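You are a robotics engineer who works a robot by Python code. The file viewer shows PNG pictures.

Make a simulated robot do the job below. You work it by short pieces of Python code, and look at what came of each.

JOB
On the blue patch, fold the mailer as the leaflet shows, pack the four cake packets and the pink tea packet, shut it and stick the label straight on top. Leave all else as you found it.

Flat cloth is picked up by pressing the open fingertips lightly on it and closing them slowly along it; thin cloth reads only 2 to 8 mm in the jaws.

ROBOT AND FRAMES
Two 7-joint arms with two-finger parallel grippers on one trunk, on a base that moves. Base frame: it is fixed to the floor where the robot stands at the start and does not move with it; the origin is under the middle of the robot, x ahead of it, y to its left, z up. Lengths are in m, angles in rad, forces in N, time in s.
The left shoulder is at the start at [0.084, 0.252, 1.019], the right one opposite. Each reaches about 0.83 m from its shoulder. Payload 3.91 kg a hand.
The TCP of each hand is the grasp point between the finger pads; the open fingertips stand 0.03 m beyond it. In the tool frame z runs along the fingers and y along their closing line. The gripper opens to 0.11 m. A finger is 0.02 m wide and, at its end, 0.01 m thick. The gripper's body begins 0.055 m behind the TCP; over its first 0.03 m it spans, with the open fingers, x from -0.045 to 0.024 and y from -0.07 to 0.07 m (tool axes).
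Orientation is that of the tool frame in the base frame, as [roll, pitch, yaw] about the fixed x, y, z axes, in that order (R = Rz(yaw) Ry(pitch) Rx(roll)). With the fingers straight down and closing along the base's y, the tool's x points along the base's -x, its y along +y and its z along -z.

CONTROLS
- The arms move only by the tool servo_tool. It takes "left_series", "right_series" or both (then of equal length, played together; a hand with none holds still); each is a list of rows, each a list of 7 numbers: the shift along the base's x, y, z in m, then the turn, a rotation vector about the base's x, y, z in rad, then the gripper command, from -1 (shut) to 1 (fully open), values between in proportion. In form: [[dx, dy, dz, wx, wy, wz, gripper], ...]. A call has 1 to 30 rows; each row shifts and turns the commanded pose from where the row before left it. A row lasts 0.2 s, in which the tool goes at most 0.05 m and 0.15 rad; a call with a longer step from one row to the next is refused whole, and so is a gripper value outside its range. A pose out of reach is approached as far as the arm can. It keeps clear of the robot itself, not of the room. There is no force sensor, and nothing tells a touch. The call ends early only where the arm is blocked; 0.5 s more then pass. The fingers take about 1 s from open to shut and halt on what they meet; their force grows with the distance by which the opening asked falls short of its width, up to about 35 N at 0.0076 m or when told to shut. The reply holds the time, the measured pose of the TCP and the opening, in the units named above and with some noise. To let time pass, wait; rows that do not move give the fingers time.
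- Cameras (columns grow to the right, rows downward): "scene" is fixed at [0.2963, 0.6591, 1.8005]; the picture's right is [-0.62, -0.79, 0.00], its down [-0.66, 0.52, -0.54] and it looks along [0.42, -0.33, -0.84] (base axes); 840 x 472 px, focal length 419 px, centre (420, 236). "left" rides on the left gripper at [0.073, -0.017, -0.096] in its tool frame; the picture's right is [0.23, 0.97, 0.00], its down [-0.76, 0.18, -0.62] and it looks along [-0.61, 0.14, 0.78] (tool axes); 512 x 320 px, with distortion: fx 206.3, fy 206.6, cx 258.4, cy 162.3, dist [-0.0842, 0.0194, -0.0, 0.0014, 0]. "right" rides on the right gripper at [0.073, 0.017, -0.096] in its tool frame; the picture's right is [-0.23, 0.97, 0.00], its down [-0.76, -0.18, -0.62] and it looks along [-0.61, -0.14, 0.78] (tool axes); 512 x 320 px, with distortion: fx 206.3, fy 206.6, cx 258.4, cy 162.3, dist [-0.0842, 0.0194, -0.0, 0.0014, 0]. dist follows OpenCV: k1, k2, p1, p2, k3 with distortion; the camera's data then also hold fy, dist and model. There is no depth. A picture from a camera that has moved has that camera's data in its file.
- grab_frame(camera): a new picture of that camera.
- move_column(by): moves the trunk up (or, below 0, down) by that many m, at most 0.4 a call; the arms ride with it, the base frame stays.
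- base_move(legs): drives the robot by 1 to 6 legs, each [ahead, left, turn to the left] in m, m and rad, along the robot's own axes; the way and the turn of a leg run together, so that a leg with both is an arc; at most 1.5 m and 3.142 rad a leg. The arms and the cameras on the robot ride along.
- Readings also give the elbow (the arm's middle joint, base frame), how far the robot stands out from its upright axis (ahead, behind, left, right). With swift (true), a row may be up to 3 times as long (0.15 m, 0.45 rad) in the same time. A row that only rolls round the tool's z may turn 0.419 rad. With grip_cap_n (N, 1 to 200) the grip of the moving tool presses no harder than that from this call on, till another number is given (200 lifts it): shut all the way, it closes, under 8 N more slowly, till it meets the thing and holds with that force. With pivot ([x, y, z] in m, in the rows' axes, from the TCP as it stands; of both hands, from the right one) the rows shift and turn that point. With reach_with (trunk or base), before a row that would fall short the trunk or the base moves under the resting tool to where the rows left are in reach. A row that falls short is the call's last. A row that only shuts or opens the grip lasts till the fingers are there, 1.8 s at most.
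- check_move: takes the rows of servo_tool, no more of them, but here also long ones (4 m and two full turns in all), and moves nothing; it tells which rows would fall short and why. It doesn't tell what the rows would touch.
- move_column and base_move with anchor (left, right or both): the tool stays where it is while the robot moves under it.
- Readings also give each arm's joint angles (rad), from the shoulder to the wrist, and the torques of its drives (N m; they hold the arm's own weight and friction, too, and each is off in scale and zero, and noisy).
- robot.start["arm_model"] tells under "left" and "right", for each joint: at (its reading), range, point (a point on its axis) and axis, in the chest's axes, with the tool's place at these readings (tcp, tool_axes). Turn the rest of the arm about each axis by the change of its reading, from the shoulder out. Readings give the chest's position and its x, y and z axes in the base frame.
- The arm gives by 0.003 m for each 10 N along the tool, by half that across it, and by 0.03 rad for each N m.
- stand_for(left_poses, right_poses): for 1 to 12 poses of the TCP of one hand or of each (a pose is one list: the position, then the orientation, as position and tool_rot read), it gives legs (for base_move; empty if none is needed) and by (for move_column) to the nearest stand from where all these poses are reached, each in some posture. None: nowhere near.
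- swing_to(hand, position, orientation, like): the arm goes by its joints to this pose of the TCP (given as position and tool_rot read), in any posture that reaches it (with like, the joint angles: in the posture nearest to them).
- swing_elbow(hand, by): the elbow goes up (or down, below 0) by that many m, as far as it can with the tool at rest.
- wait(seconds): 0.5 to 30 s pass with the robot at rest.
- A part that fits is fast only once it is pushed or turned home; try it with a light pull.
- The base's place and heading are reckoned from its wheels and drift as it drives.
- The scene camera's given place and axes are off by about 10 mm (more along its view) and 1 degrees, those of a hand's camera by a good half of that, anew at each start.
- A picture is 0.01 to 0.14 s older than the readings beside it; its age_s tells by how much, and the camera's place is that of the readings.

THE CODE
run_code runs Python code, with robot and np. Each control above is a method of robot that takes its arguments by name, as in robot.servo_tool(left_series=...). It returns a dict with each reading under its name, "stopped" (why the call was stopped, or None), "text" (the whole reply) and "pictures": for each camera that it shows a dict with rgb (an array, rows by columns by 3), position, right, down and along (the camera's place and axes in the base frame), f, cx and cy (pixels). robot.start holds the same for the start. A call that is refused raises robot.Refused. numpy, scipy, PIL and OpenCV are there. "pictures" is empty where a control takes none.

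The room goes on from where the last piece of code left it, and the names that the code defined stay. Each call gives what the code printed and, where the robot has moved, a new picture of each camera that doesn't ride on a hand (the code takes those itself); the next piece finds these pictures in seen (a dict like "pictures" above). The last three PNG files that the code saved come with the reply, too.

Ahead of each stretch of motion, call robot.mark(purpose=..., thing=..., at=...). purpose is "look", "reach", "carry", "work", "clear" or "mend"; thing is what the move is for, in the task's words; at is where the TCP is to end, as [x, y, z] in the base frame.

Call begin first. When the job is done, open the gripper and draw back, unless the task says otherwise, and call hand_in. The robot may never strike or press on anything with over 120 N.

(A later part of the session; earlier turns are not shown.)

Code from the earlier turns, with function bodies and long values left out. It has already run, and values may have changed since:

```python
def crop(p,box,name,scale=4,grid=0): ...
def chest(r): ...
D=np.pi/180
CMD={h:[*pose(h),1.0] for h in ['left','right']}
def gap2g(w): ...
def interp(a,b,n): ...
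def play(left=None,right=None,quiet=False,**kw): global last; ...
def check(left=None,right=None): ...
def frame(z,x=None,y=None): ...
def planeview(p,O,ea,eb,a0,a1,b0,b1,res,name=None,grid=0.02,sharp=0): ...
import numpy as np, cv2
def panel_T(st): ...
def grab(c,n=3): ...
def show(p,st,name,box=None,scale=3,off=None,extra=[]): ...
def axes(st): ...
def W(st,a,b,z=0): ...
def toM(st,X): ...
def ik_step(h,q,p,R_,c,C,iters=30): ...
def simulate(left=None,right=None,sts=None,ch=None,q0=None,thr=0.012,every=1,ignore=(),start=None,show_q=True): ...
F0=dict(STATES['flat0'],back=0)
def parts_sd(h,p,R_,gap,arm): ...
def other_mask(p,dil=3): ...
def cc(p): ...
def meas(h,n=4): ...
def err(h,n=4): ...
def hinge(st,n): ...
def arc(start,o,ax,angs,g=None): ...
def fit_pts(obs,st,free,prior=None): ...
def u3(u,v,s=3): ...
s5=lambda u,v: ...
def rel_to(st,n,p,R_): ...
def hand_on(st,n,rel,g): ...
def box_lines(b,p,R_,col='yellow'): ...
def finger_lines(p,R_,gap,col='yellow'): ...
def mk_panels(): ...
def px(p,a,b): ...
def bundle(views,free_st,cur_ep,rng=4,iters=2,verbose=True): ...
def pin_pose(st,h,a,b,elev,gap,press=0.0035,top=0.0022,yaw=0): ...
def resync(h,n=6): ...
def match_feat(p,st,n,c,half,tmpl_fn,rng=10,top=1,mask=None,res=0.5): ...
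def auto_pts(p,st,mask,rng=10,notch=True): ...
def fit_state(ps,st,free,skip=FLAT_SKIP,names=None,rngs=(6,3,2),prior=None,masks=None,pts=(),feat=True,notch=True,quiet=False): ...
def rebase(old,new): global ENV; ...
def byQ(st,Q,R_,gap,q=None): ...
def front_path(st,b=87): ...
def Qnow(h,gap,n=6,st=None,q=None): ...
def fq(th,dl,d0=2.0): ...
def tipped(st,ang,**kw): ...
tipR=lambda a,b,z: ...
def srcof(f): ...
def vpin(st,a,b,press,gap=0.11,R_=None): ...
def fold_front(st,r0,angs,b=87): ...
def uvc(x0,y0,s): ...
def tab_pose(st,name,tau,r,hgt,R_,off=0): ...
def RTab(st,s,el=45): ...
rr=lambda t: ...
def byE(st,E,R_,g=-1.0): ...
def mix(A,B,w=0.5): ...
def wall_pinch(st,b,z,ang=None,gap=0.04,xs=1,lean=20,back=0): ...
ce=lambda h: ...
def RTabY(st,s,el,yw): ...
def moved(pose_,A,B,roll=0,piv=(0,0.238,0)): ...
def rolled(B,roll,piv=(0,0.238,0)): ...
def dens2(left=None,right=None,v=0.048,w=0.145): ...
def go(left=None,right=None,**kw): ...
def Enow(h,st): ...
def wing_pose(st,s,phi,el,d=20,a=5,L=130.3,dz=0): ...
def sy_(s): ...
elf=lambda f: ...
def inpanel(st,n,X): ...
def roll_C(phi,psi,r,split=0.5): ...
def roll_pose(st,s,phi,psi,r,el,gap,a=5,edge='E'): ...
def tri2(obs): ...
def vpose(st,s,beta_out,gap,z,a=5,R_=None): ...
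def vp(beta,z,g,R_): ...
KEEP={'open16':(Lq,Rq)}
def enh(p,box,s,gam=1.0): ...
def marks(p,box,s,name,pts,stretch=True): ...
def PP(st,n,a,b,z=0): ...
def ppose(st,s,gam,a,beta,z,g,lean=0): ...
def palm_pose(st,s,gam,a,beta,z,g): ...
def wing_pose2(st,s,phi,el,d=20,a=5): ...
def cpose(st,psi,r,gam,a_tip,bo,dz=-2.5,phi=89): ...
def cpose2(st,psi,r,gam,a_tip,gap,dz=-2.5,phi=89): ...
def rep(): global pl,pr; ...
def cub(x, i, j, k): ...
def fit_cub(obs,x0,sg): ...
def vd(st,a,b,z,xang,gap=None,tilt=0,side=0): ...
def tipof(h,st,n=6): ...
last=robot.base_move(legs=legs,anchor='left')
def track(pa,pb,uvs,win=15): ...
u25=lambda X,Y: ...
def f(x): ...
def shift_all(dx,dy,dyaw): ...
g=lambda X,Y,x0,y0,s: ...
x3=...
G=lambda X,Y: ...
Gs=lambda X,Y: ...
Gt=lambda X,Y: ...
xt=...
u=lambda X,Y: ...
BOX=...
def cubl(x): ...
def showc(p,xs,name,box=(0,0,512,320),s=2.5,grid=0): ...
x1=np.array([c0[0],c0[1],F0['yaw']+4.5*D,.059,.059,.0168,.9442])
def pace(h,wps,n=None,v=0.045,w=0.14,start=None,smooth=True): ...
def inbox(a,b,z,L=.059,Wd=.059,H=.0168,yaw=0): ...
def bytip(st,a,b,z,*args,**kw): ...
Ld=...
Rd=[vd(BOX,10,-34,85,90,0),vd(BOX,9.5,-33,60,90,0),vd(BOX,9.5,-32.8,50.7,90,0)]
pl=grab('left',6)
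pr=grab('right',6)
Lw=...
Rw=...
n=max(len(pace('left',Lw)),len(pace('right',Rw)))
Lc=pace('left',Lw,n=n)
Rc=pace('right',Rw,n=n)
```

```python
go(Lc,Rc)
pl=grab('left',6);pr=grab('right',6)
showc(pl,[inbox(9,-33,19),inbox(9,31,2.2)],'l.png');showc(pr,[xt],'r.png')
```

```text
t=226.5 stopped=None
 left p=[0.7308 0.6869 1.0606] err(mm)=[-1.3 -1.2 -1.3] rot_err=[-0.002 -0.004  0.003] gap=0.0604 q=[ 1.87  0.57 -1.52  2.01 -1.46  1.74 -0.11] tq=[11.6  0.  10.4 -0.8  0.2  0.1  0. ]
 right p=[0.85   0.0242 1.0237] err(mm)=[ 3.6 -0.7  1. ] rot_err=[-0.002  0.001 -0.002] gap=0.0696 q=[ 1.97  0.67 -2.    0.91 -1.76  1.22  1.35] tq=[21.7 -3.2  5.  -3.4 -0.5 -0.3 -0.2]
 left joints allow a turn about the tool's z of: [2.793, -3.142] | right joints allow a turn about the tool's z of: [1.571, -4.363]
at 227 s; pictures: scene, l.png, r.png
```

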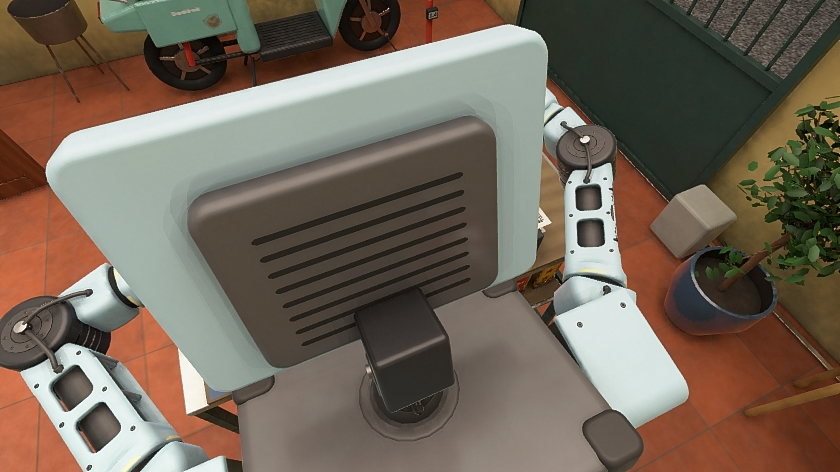

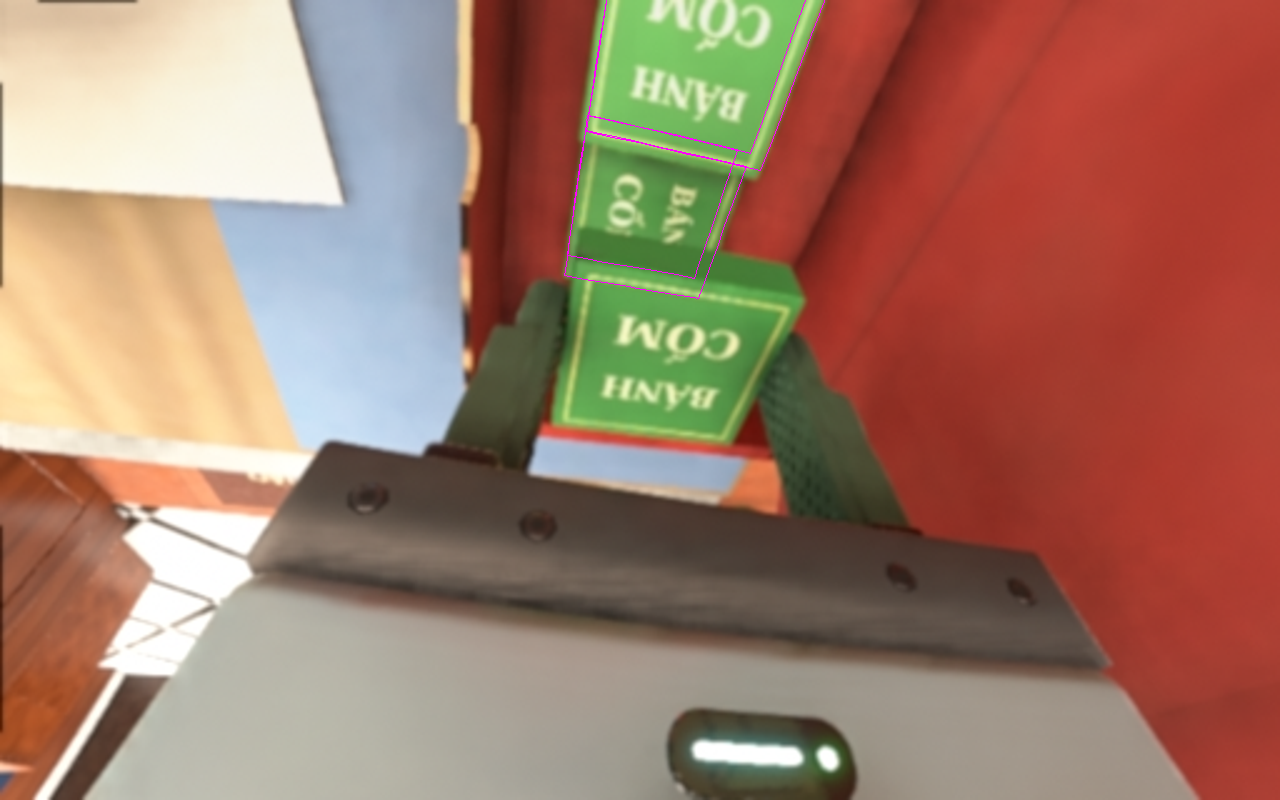

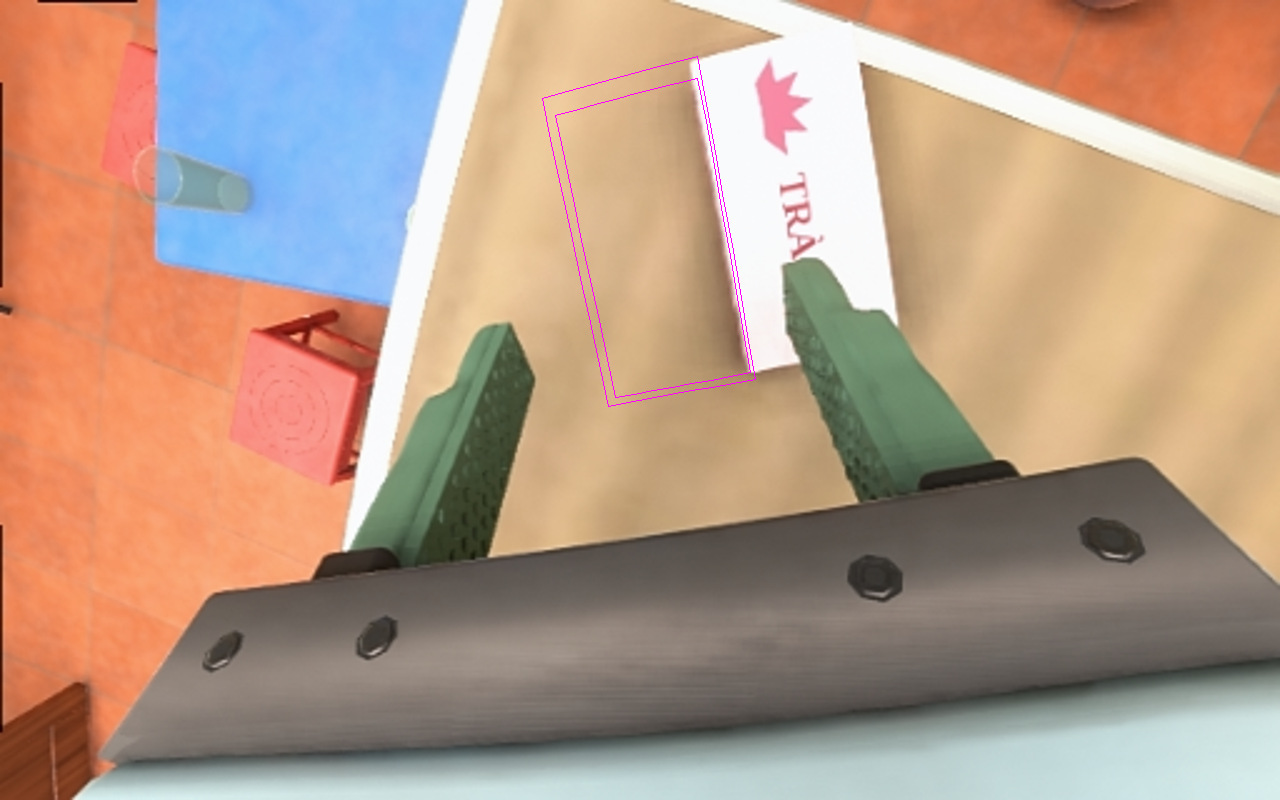

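```python
print(xt,np.round(toM(F0,[xt[0],xt[1],.9442])*1000,1),tipof('right',F0))
showc(KEEP['tea1'],[xt,x3],'a.png')
planeview(cc(pr),W(F0,0,0,0.016),*axes(F0)[1:],0.18,0.42,-0.62,-0.38,0.0003,'b.png')
planeview(cc(KEEP['tea1']),W(F0,0,0,0.016),*axes(F0)[1:],0.12,0.42,-0.62,-0.28,0.0004,'c.png')
```

```text
[ 0.8584 -0.0144 -1.2765  0.1019  0.0503  0.0157  0.9442] [ 306.9 -481.1    0. ] [ 295.6 -457.9   51.2]
at 227 s; pictures: a.png, b.png, c.png
```

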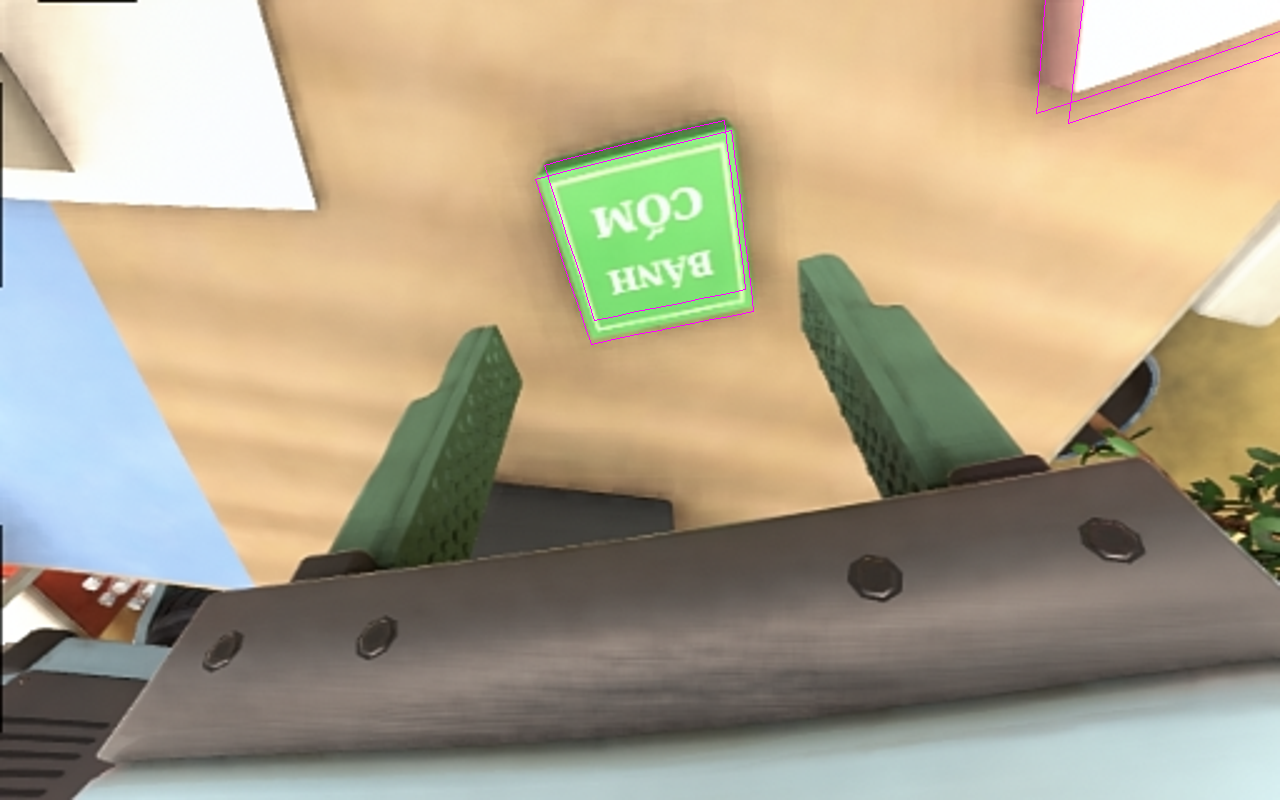

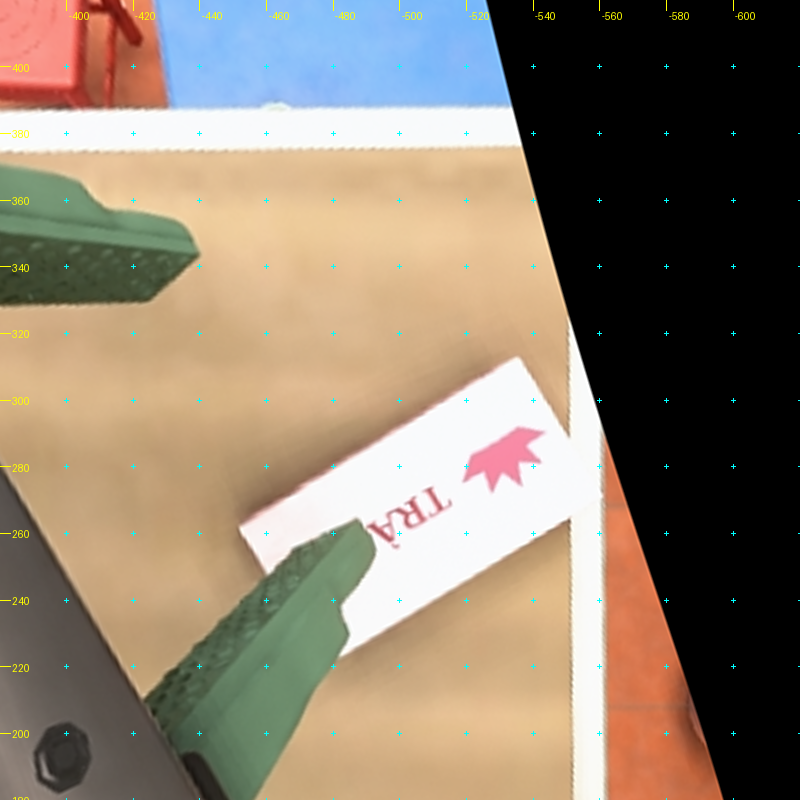

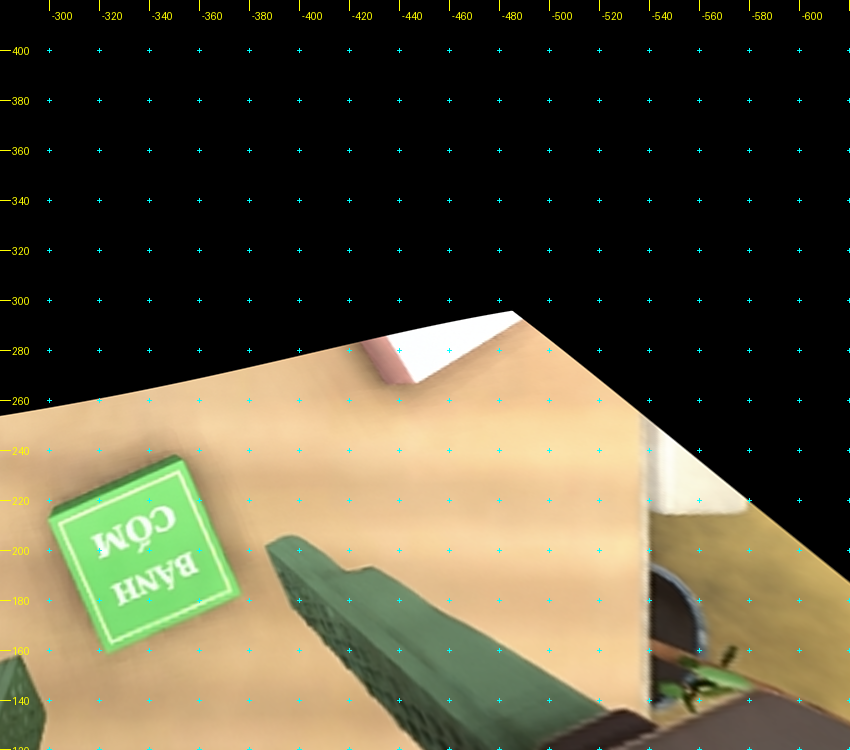

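```python
pr2=grab('right',6);pR=cc(pr2)
print(np.abs(pr2['rgb'].astype(float)-pr['rgb'])[20:150,270:360].mean())
crop(pr2,(260,0,380,160),'r.png',6,grid=10)
c0=W(F0,0.267,-0.506)
xt=fit_cub([(pR,(1,1,1),u25(690,61)),(pR,(-1,1,1),u25(751,372)),(pR,(1,-1,1),u25(854,22))],[c0[0],c0[1],F0['yaw']-59*D,.1,.05,.0157,.9442],[.05,.05,.3,.005,.005,.001,.0005])
showc(pr2,[xt],'a.png')
```

```text
2.7824501424501427
res [ 0.4  0.4 -0.3  0.1 -0.1 -0.5] 
 F0 [ 266.  -506.7   -0. ] yaw -58.5 size [98.3 49.7 15.7] sd [0.4 0.4 5.9 0.9 0.7 1.  0.5]
at 227 s; pictures: r.png, a.png
```

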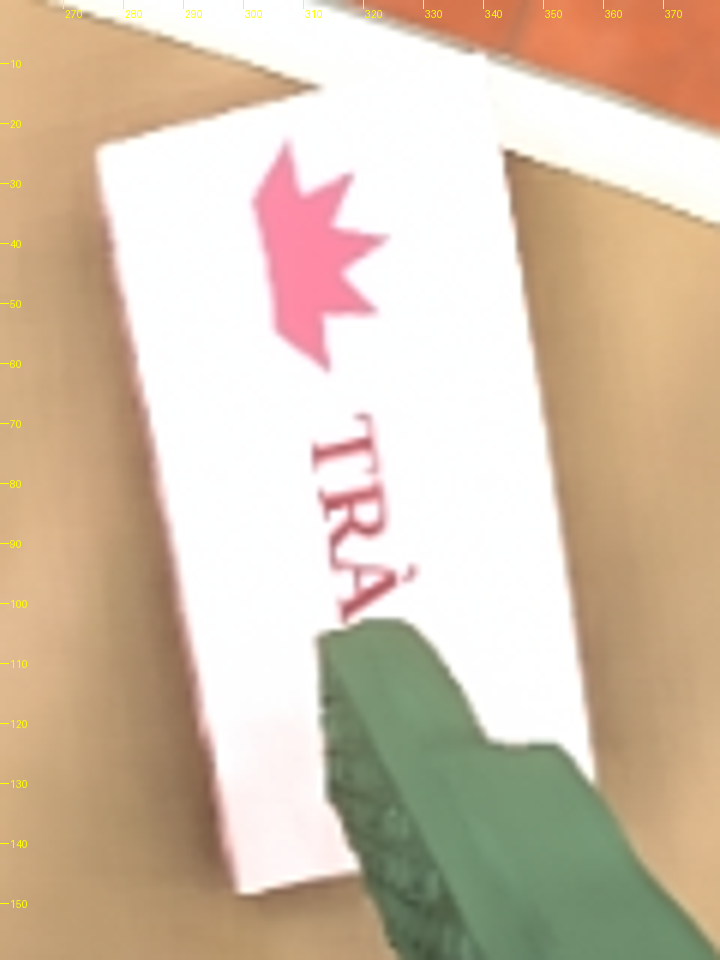

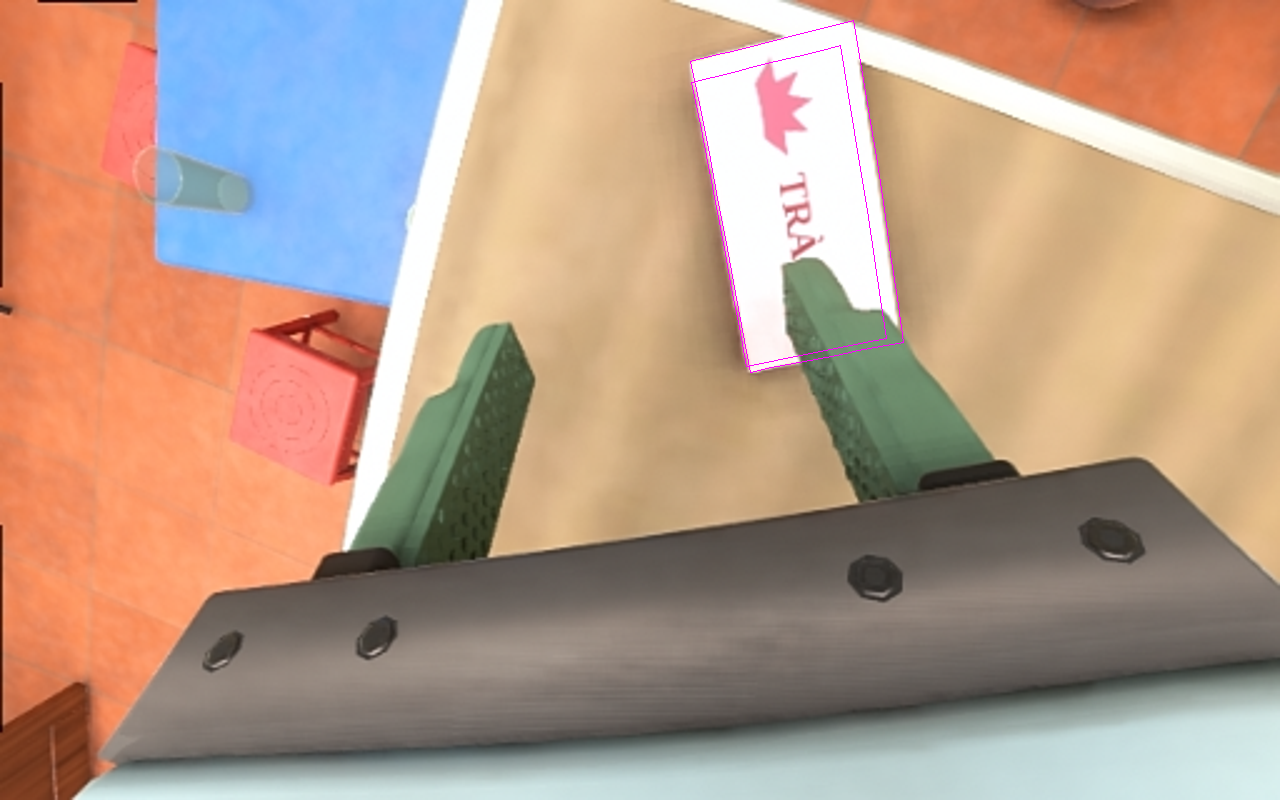

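```python
resync('left');resync('right')
TT=22
Ld=[bytip(BOX,9,31,60,-90,0,side=-5,tilt=-7),bytip(BOX,9,29,38,-90,0,side=-5,tilt=-7),bytip(BOX,9,28,25.8,-90,0,side=-5,tilt=-7)]
Rd=[bytip(F0,276,-481,48,-58.5,72,tilt=25),bytip(F0,263,-501,38,-58.5,72,tilt=TT),bytip(F0,265,-505,24,-58.5,72,tilt=TT)]
simulate(Ld,Rd,BOX,thr=0.02);print(check(Ld,Rd+[bytip(F0,267.6,-509.3,5,-58.5,72,tilt=TT)]))
robot.mark(purpose='reach',thing='pink tea packet',at=[float(v) for v in bytip(F0,267.6,-509.3,5,-58.5,72,tilt=TT)[0]])
go(Ld,Rd,quiet=True);print(tipof('left',BOX),tipof('right',F0))
pl=grab('left',4);pr=grab('right',4)
showc(pl,[inbox(9,-31,19),inbox(9,32.5,19)],'l.png');showc(pr,[xt],'r.png')
```

```text
left q end [ 1.77  0.55 -1.6   1.99 -1.59  1.66 -0.12] margin [1.14 0.95 0.96 0.51 1.28 0.3  2.88] elbow [-0.038  0.443  0.258]
right q end [ 1.93  0.79 -1.98  0.9  -1.67  1.18  1.2 ] margin [0.99 1.16 0.57 0.86 1.14 0.79 1.71] elbow [-0.08  -0.426  0.29 ]
every row is in reach
[ 8.9 28.5 26.7] [ 268.6 -503.7   23.8]
at 229 s; pictures: scene, l.png, r.png
```

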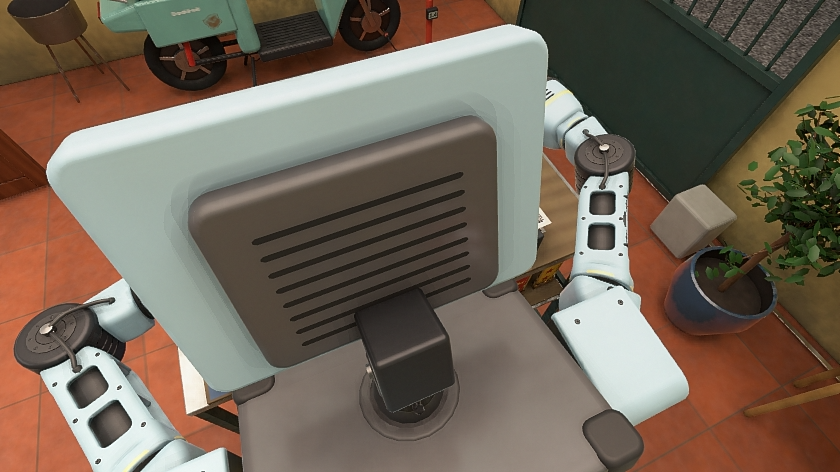

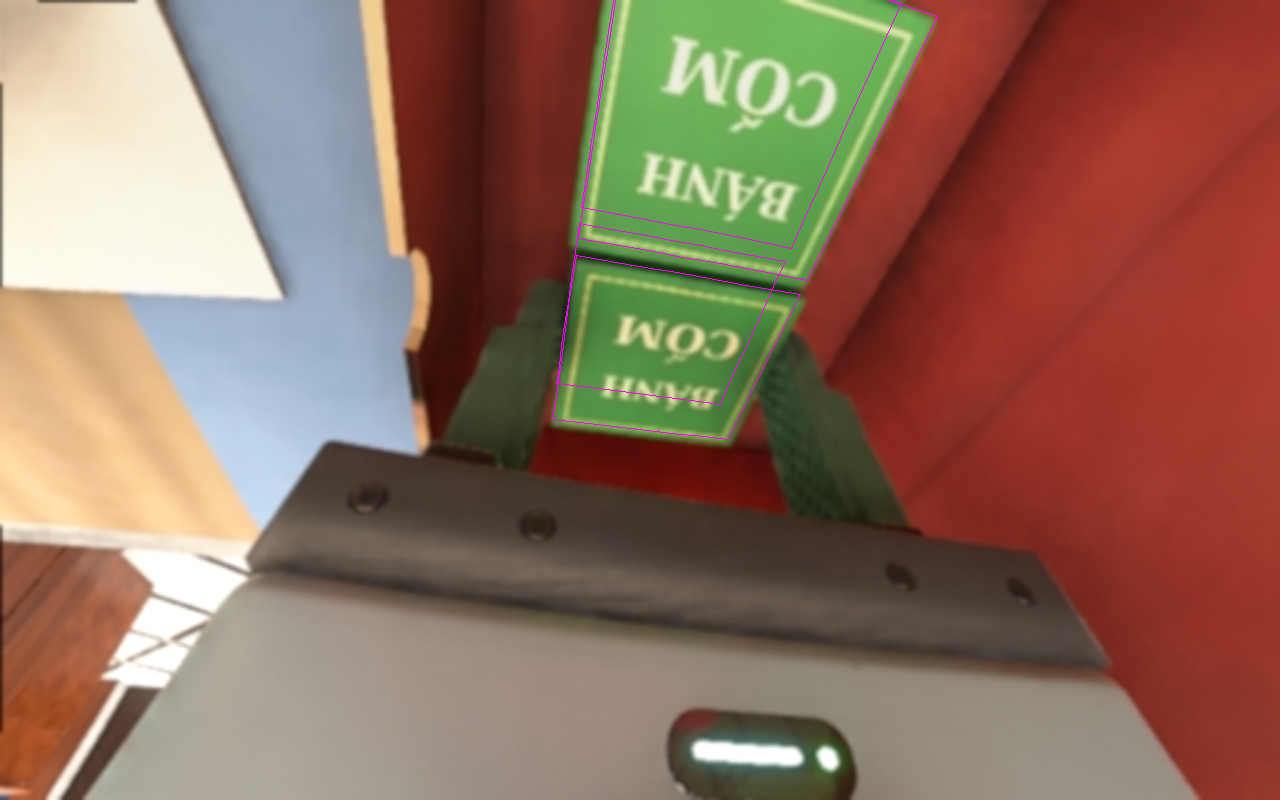

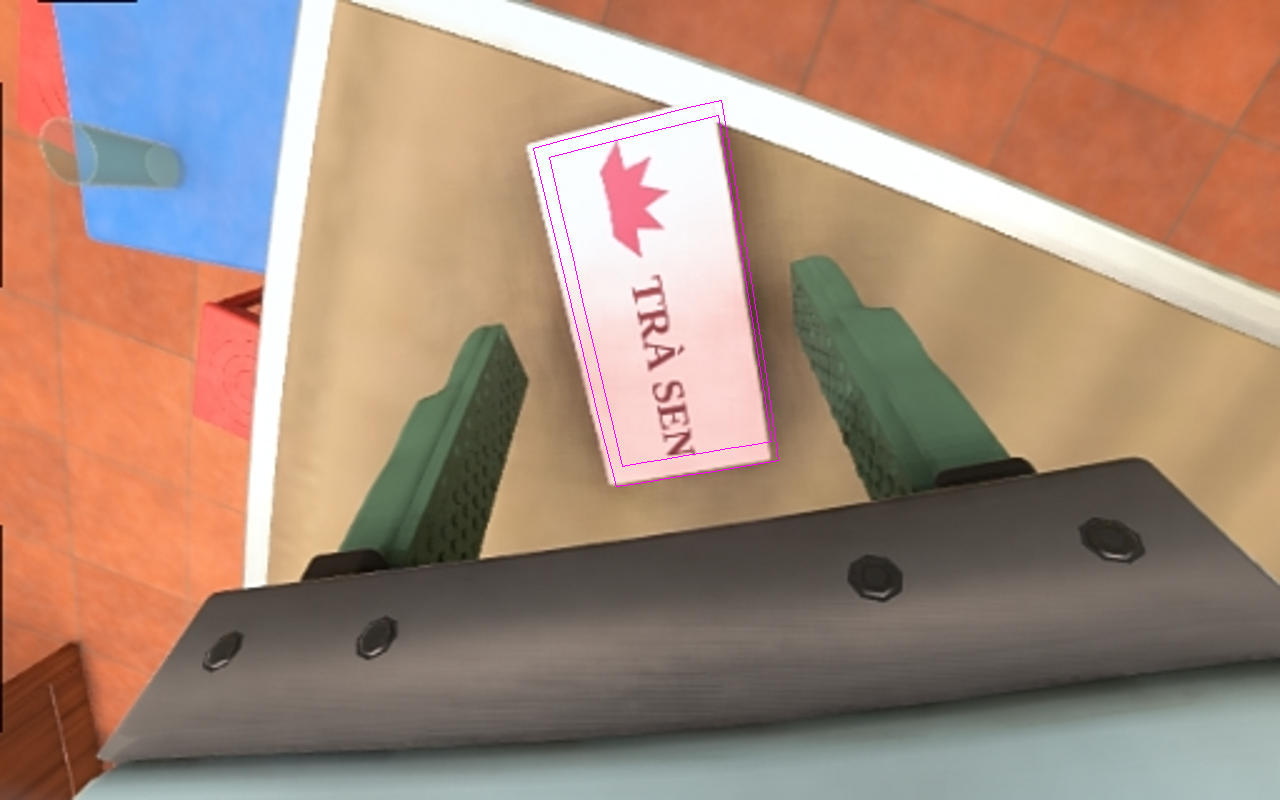

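```python
gp=bytip(F0,265.5,-509.5,5.2,-58.5,72,tilt=TT)
play([bytip(BOX,9,28,25.3,-90,67,side=-5,tilt=-7)],[gp],quiet=True)
tt=tipof('right',F0);print(tt)
play(None,[[gp[0],gp[1],-1.0]])
pr=grab('right',4);showc(pr,[xt],'r.png')
```

```text
[ 266.8 -508.5    4.4]
t=232.8 stopped=None
 left p=[0.7306 0.6846 0.9981] err(mm)=[-0.6  0.3 -1.1] rot_err=[ 0.     0.005 -0.005] gap=0.0675 q=[ 1.76  0.56 -1.6   1.99 -1.59  1.67 -0.13] tq=[11.1  0.7  9.7  0.3  0.1  0.  -0.1]
 right p=[ 0.8103 -0.0216  0.9776] err(mm)=[ 2.3 -0.4  0.4] rot_err=[ 0.002 -0.004  0.003] gap=0.0492 q=[ 1.88  0.77 -1.96  0.84 -1.67  1.15  1.18] tq=[20.3 -2.2  4.6 -3.4 -0.4 -0.3 -0.2]
 right joints allow a turn about the tool's z of: [1.745, -4.189]
at 233 s; pictures: scene, r.png
```

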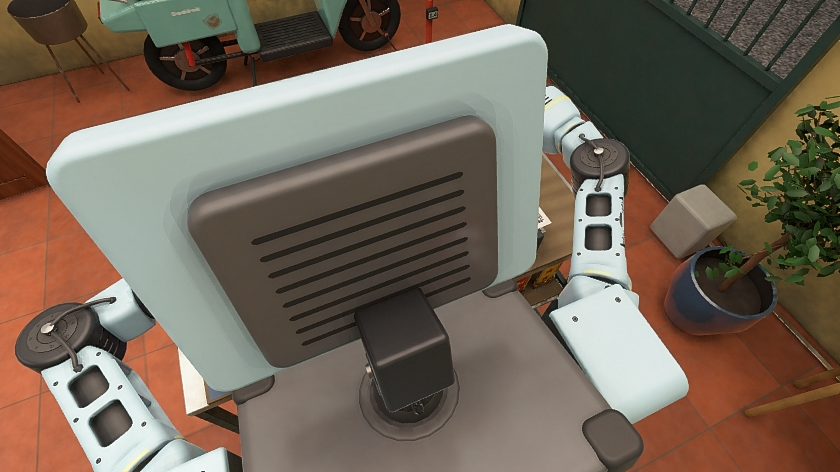

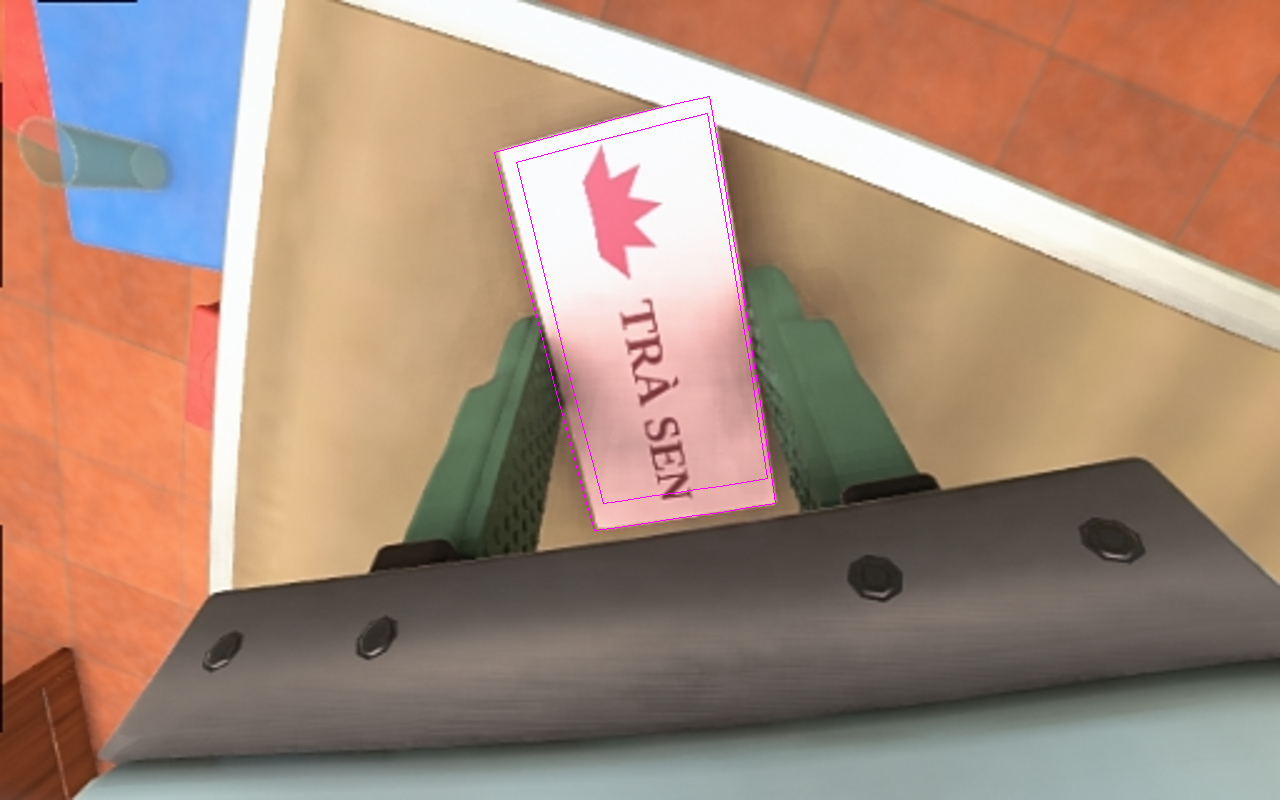

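```python
def onp(st,name,P,z,x,gap):
    R_,t=panel_T(dict(st,z=st['zz']))[name];Rh=R_@frame(z,x)
    return [R_@(np.array(P,float)/1000)+t-Rh@np.array([0,0,.03]),Rh,-1.0 if gap==0 else gap2g(gap/1000)]
def tuck_pinch(st,tau,gap,b=70,r=28,xs=1,lean=0):
    return onp(dict(st,tuck=tau),'tuck',[-258.5-r,b,0],[np.sin(lean*D),-np.cos(lean*D),0],[-xs,0,0],gap)
def ear_pinch(st,sd,eps,gap,s=85,d=30,lean=32,xs=1,back=0):
    nm='earL' if sd>0 else 'earR';z=np.array([np.cos(lean*D),-sd*np.sin(lean*D),0])
    return onp(dict(st,**{nm:eps}),nm,np.array([-128.8-s,sd*(97.1+d),0])-z*back,z,[0,sd*xs,0],gap)
def solve_q(h,pose,q0=None,n=14,start=None):
    c,C=chest(last);q=np.array(q0 if q0 is not None else last[h+'_joint angles'])
    for p in interp(start or CMD[h],pose,n): q,e=ik_step(h,q,p[0],p[1],c,C)
    return q,e
hoverL=vd(BOX,40,200,170,-60,40)
qL,_=solve_q('left',hoverL)
for xs in (1,-1):
    P=[tuck_pinch(BOX,t,0,xs=xs) for t in np.linspace(0,115,15)]
    q,e=solve_q('left',P[0],qL,30,hoverL);print('tuck xs',xs,np.round(q,2),e,np.round(toM(BOX,P[0][0])*1000),np.round(P[0][1][:,0],2))
    simulate(P,None,[dict(BOX,tuck=t) for t in np.linspace(0,115,15)],q0={'left':q},thr=0.02,ignore=[('fingers','tuck')])
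hoverR=vd(BOX,20,-200,190,60,40)
qR,_=solve_q('right',hoverR,n=30)
for xs in (1,-1):
    es=np.linspace(0,97,13);PL=[ear_pinch(BOX,1,e,0,xs=xs) for e in es];PR=[ear_pinch(BOX,-1,e,0,xs=xs) for e in es]
    q1,e1=solve_q('left',PL[0],qL,30,hoverL);q2,e2=solve_q('right',PR[0],qR,30,hoverR);print('ears xs',xs,np.round(q1,2),e1,np.round(q2,2),e2)
    simulate(PL,PR,[dict(BOX,tuck=68,earL=e,earR=e) for e in es],q0={'left':q1,'right':q2},thr=0.025,ignore=[('fingers','earL'),('fingers','earR')])
```

```text
tuck xs 1 [ 1.58  1.6  -1.54  2.39  0.    0.77 -1.91] 1.5760687853858462e-06 [-86. 100. 221.] [-0.1   0.02  0.99]
   ('left', 'body', 'earL') 3.6 mm @12
   ('left', 'fingers', 'earL') 7.3 mm @14
   ('left', 'fingers', 'lid') 10.0 mm @14
   ('right', 'fingers', 'table') 2.2 mm @0
left q end [ 1.57  1.5  -1.64  2.27  0.01  0.79 -0.01] margin [1.39 0.96 0.93 0.12 2.85 1.22 1.09] elbow [-0.284  0.624  0.264]
tuck xs -1 [ 1.63  1.6  -1.59  2.39  0.    0.77  1.23] 3.2508556547680907e-06 [-86. 100. 221.] [ 0.1  -0.02 -0.99]
   ('left', 'body', 'earL') 3.6 mm @12
   ('left', 'fingers', 'earL') 7.3 mm @14
   ('left', 'fingers', 'lid') 10.0 mm @14
   ('right', 'fingers', 'table') 2.2 mm @0
left q end [ 2.38  1.45 -2.49  2.27  0.14  0.8   3.  ] margin [0.58 0.96 0.07 0.12 2.72 1.21 0.  ] elbow [-0.274  0.622  0.29 ]
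ears xs 1 [ 1.96  1.51 -1.47  2.5  -1.16  1.17  2.52] 2.168514308365155e-06 [ 2.87  0.42 -2.39  2.46 -1.    0.24  2.93] 4.687337317069623e-07
   ('left', 'body', 'tuck') 11.2 mm @12
   ('left', 'fingers', 'lid') 20.1 mm @12
   ('left', 'fingers', 'tuck') 3.1 mm @12
   ('right', 'body', 'L') 24.3 mm @12
   ('right', 'body', 'tuck') 11.2 mm @12
   ('right', 'fingers', 'lid') 20.2 mm @12
   ('right', 'fingers', 'tuck') 3.1 mm @12
left q end [ 1.94  0.76 -1.48  2.   -1.01  1.87  1.23] margin [1.01 1.06 1.09 0.01 1.7  0.14 0.48] elbow [-0.075  0.501  0.31 ]
right q end [ 2.21  0.16 -1.8   1.66 -0.78  1.53  1.24] margin [0.1  0.56 0.17 0.05 1.86 0.47 0.08] elbow [-0.022 -0.234  0.396]
ears xs -1 [ 1.81  1.51 -1.32  2.5  -1.17  1.18 -0.62] 0.00013060880368315984 [ 2.06  0.74 -1.57  2.46 -1.55  1.    0.17] 8.208135353977785e-05
   ('left', 'body', 'tuck') 11.2 mm @12
   ('left', 'fingers', 'lid') 20.1 mm @12
   ('left', 'fingers', 'tuck') 3.1 mm @12
   ('right', 'body', 'L') 24.3 mm @12
   ('right', 'body', 'tuck') 11.2 mm @12
   ('right', 'fingers', 'lid') 20.2 mm @12
   ('right', 'fingers', 'tuck') 3.1 mm @12
left q end [ 1.84  0.75 -1.36  2.   -1.04  1.94 -1.87] margin [1.12 1.06 1.21 0.02 1.7  0.07 1.14] elbow [-0.072  0.498  0.287]
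right q end [ 1.95  0.18 -1.49  1.66 -1.01  1.76 -1.72] margin [0.91 0.58 0.99 0.05 1.31 0.25 1.28] elbow [-0.004 -0.24   0.319]
at 233 s; pictures: none, as the robot has not moved
```

```python
obsL=vd(F0,30,400,185,-20,40,tilt=-5,side=-18)
Lw=[bytip(BOX,10,30,60,-90,67,side=-5,tilt=-7),bytip(BOX,14,45,95,-88,67,side=-5,tilt=-5),vd(BOX,25,150,150,-60,55,side=-8),obsL]
Rw=[bytip(F0,255,-495,45,-58.5,0,tilt=TT),bytip(F0,150,-390,112,-30,0,tilt=TT),bytip(F0,55,-210,115,25,0,tilt=TT),bytip(BOX,22,-130,105,80,0,tilt=TT),bytip(BOX,11,-12,88,90,0,tilt=TT)]
n=len(pace('right',Rw));Rc=pace('right',Rw);Lc=pace('left',Lw,n=n-6);print(n)
simulate(Lc,Rc,BOX,thr=0.03);print(check(Lc,Rc))
```

```text
22
   ('left', 'body', 'lid') 24.9 mm @0
   ('left', 'fingers', 'front') 12.4 mm @0
   ('right', 'body', 'earR') 21.9 mm @20
   ('right', 'body', 'lid') 20.6 mm @21
   ('right', 'body', 'tuck') 24.2 mm @21
left q end [ 1.91  1.22 -1.41  1.83 -1.15  1.78  0.32] margin [1.05 0.96 1.01 0.47 1.33 0.23 2.68] elbow [-0.197  0.597  0.296]
right q end [ 2.05  0.23 -1.75  1.85 -1.41  1.    0.01] margin [0.7  0.63 0.58 0.22 1.07 0.65 1.72] elbow [-0.01  -0.256  0.343]
every row is in reach
at 233 s; pictures: scene
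```

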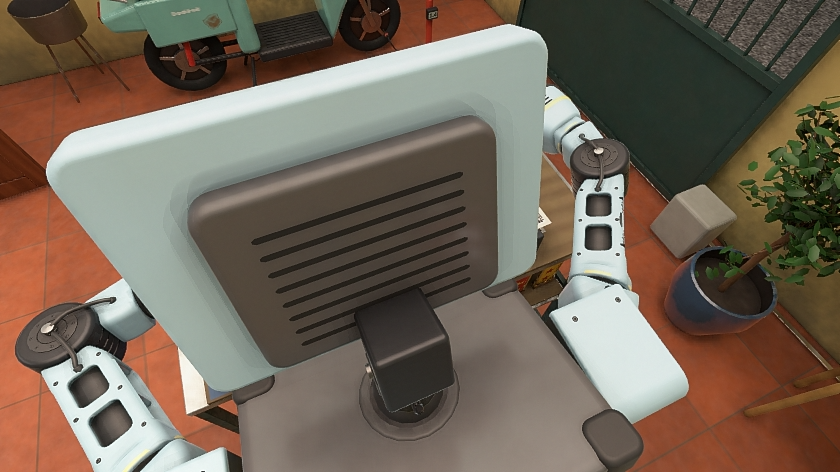

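```python
robot.mark(purpose='carry',thing='pink tea packet',at=[float(v) for v in bytip(BOX,9,3,41,90,0,tilt=TT)[0]])
go(Lc,Rc)
pl=grab('left',6);pr=grab('right',6)
show(pl,BOX,'l.png',scale=2.5);showc(pr,[inbox(9.5,-31,19),inbox(9,33,19)],'r.png')
```

```text
t=238.2 stopped=None
 left p=[0.8047 0.9091 1.1268] err(mm)=[ 1.5  1.6 -2.4] rot_err=[-0.002 -0.    -0.001] gap=0.0444 q=[ 1.93  1.22 -1.42  1.82 -1.15  1.78  0.31] tq=[ 8.7 -0.5 10.2 -0.8  0.4 -0.  -0.1]
 right p=[0.72   0.6424 1.0611] err(mm)=[0.4 4.3 1.1] rot_err=[-0.002 -0.002  0.001] gap=0.0492 q=[ 2.05  0.22 -1.75  1.84 -1.41  1.01  0.01] tq=[18.1 -0.9  7.8 -2.4 -0.1 -0.6 -0.2]
 left joints allow a turn about the tool's z of: [3.316, -2.618] | right joints allow a turn about the tool's z of: [4.014, -2.967]
at 238 s; pictures: scene, l.png, r.png
```

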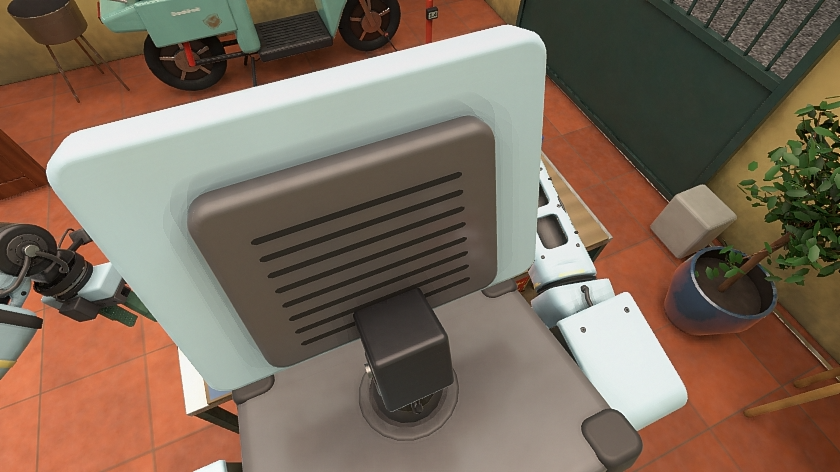

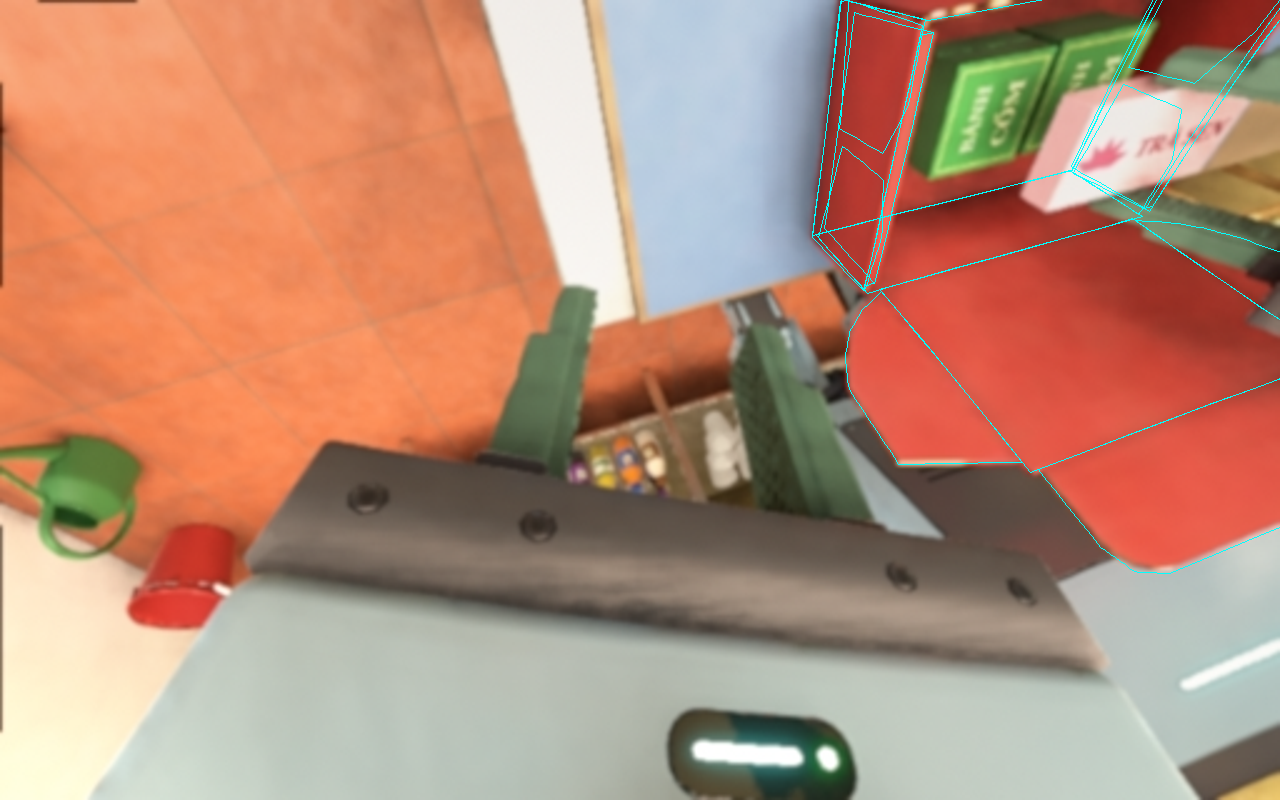

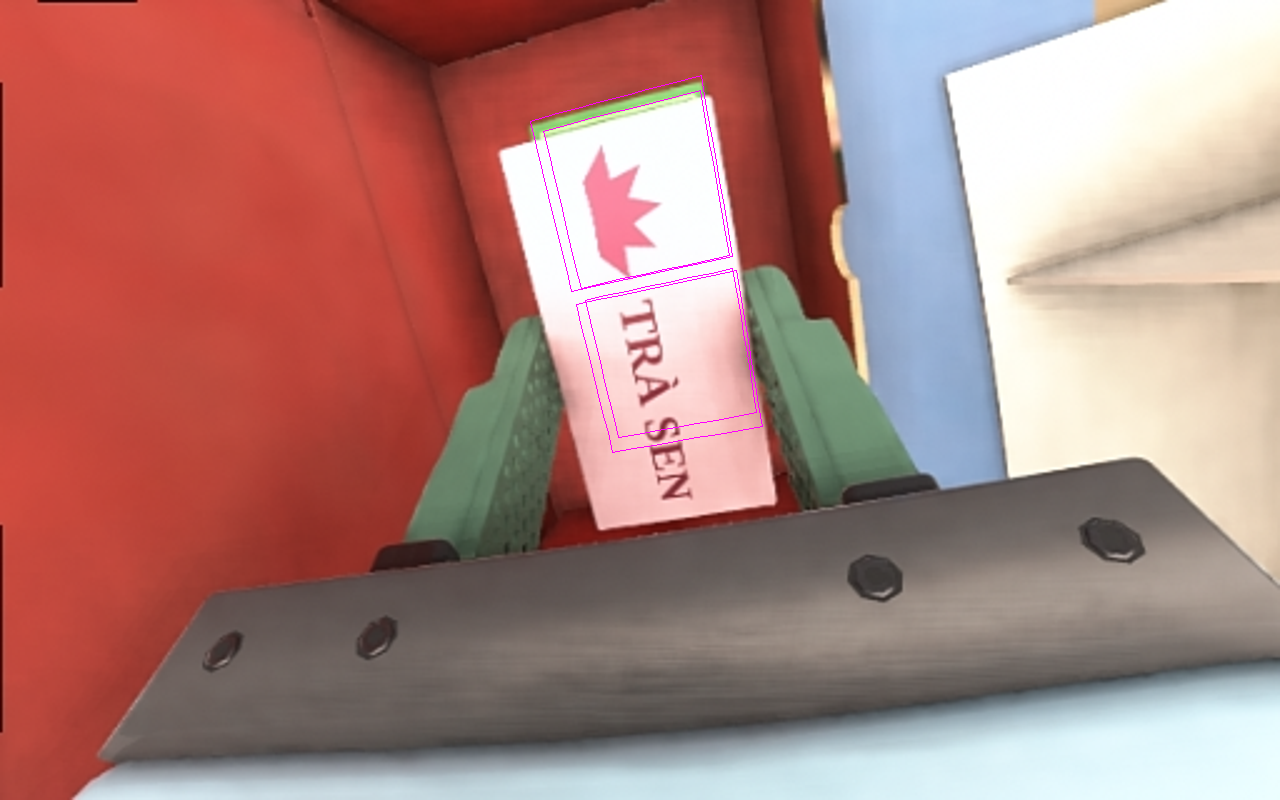

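```python
resync('right')
Rd=[bytip(BOX,10,-2,62,90,0,tilt=TT),bytip(BOX,9.5,2,47,90,0,tilt=TT),bytip(BOX,9.5,2.5,41,90,0,tilt=TT)]
go(None,Rd,quiet=True);print(tipof('right',BOX))
robot.mark(purpose='clear',thing='pink tea packet',at=[float(v) for v in bytip(BOX,13,-20,92,90,0,tilt=TT)[0]])
play(None,[bytip(BOX,9.5,2.5,41,90,60,tilt=TT)],quiet=True)
go(None,pace('right',[bytip(BOX,10,-3,66,90,60,tilt=TT),bytip(BOX,13,-20,92,90,60,tilt=TT)]))
pl=grab('left',6);pr=grab('right',6)
show(pl,BOX,'l.png',scale=2.5);showc(pr,[inbox(9.5,0,36,.098,.0495,.0157,90)],'r.png');KEEP['packedR']=pr;KEEP['packedL']=pl
```

```text
[10.8  0.5 43.3]
t=241.3 stopped=None
 left p=[0.8048 0.9093 1.1267] err(mm)=[ 1.6  1.8 -2.5] rot_err=[-0.002 -0.     0.001] gap=0.0404 q=[ 1.93  1.23 -1.42  1.82 -1.15  1.78  0.31] tq=[ 9.2 -0.8 10.1 -0.9  0.4 -0.1 -0.1]
 right p=[0.7194 0.6256 1.0662] err(mm)=[-0.2 -4.3  2.2] rot_err=[ 0.     0.001 -0.001] gap=0.0602 q=[ 2.05  0.27 -1.74  1.86 -1.4   1.03 -0.01] tq=[16.9 -1.2  7.  -2.3 -0.1 -0.7 -0.2]
 right joints allow a turn about the tool's z of: [4.189, -2.967]
at 241 s; pictures: scene, l.png, r.png
```

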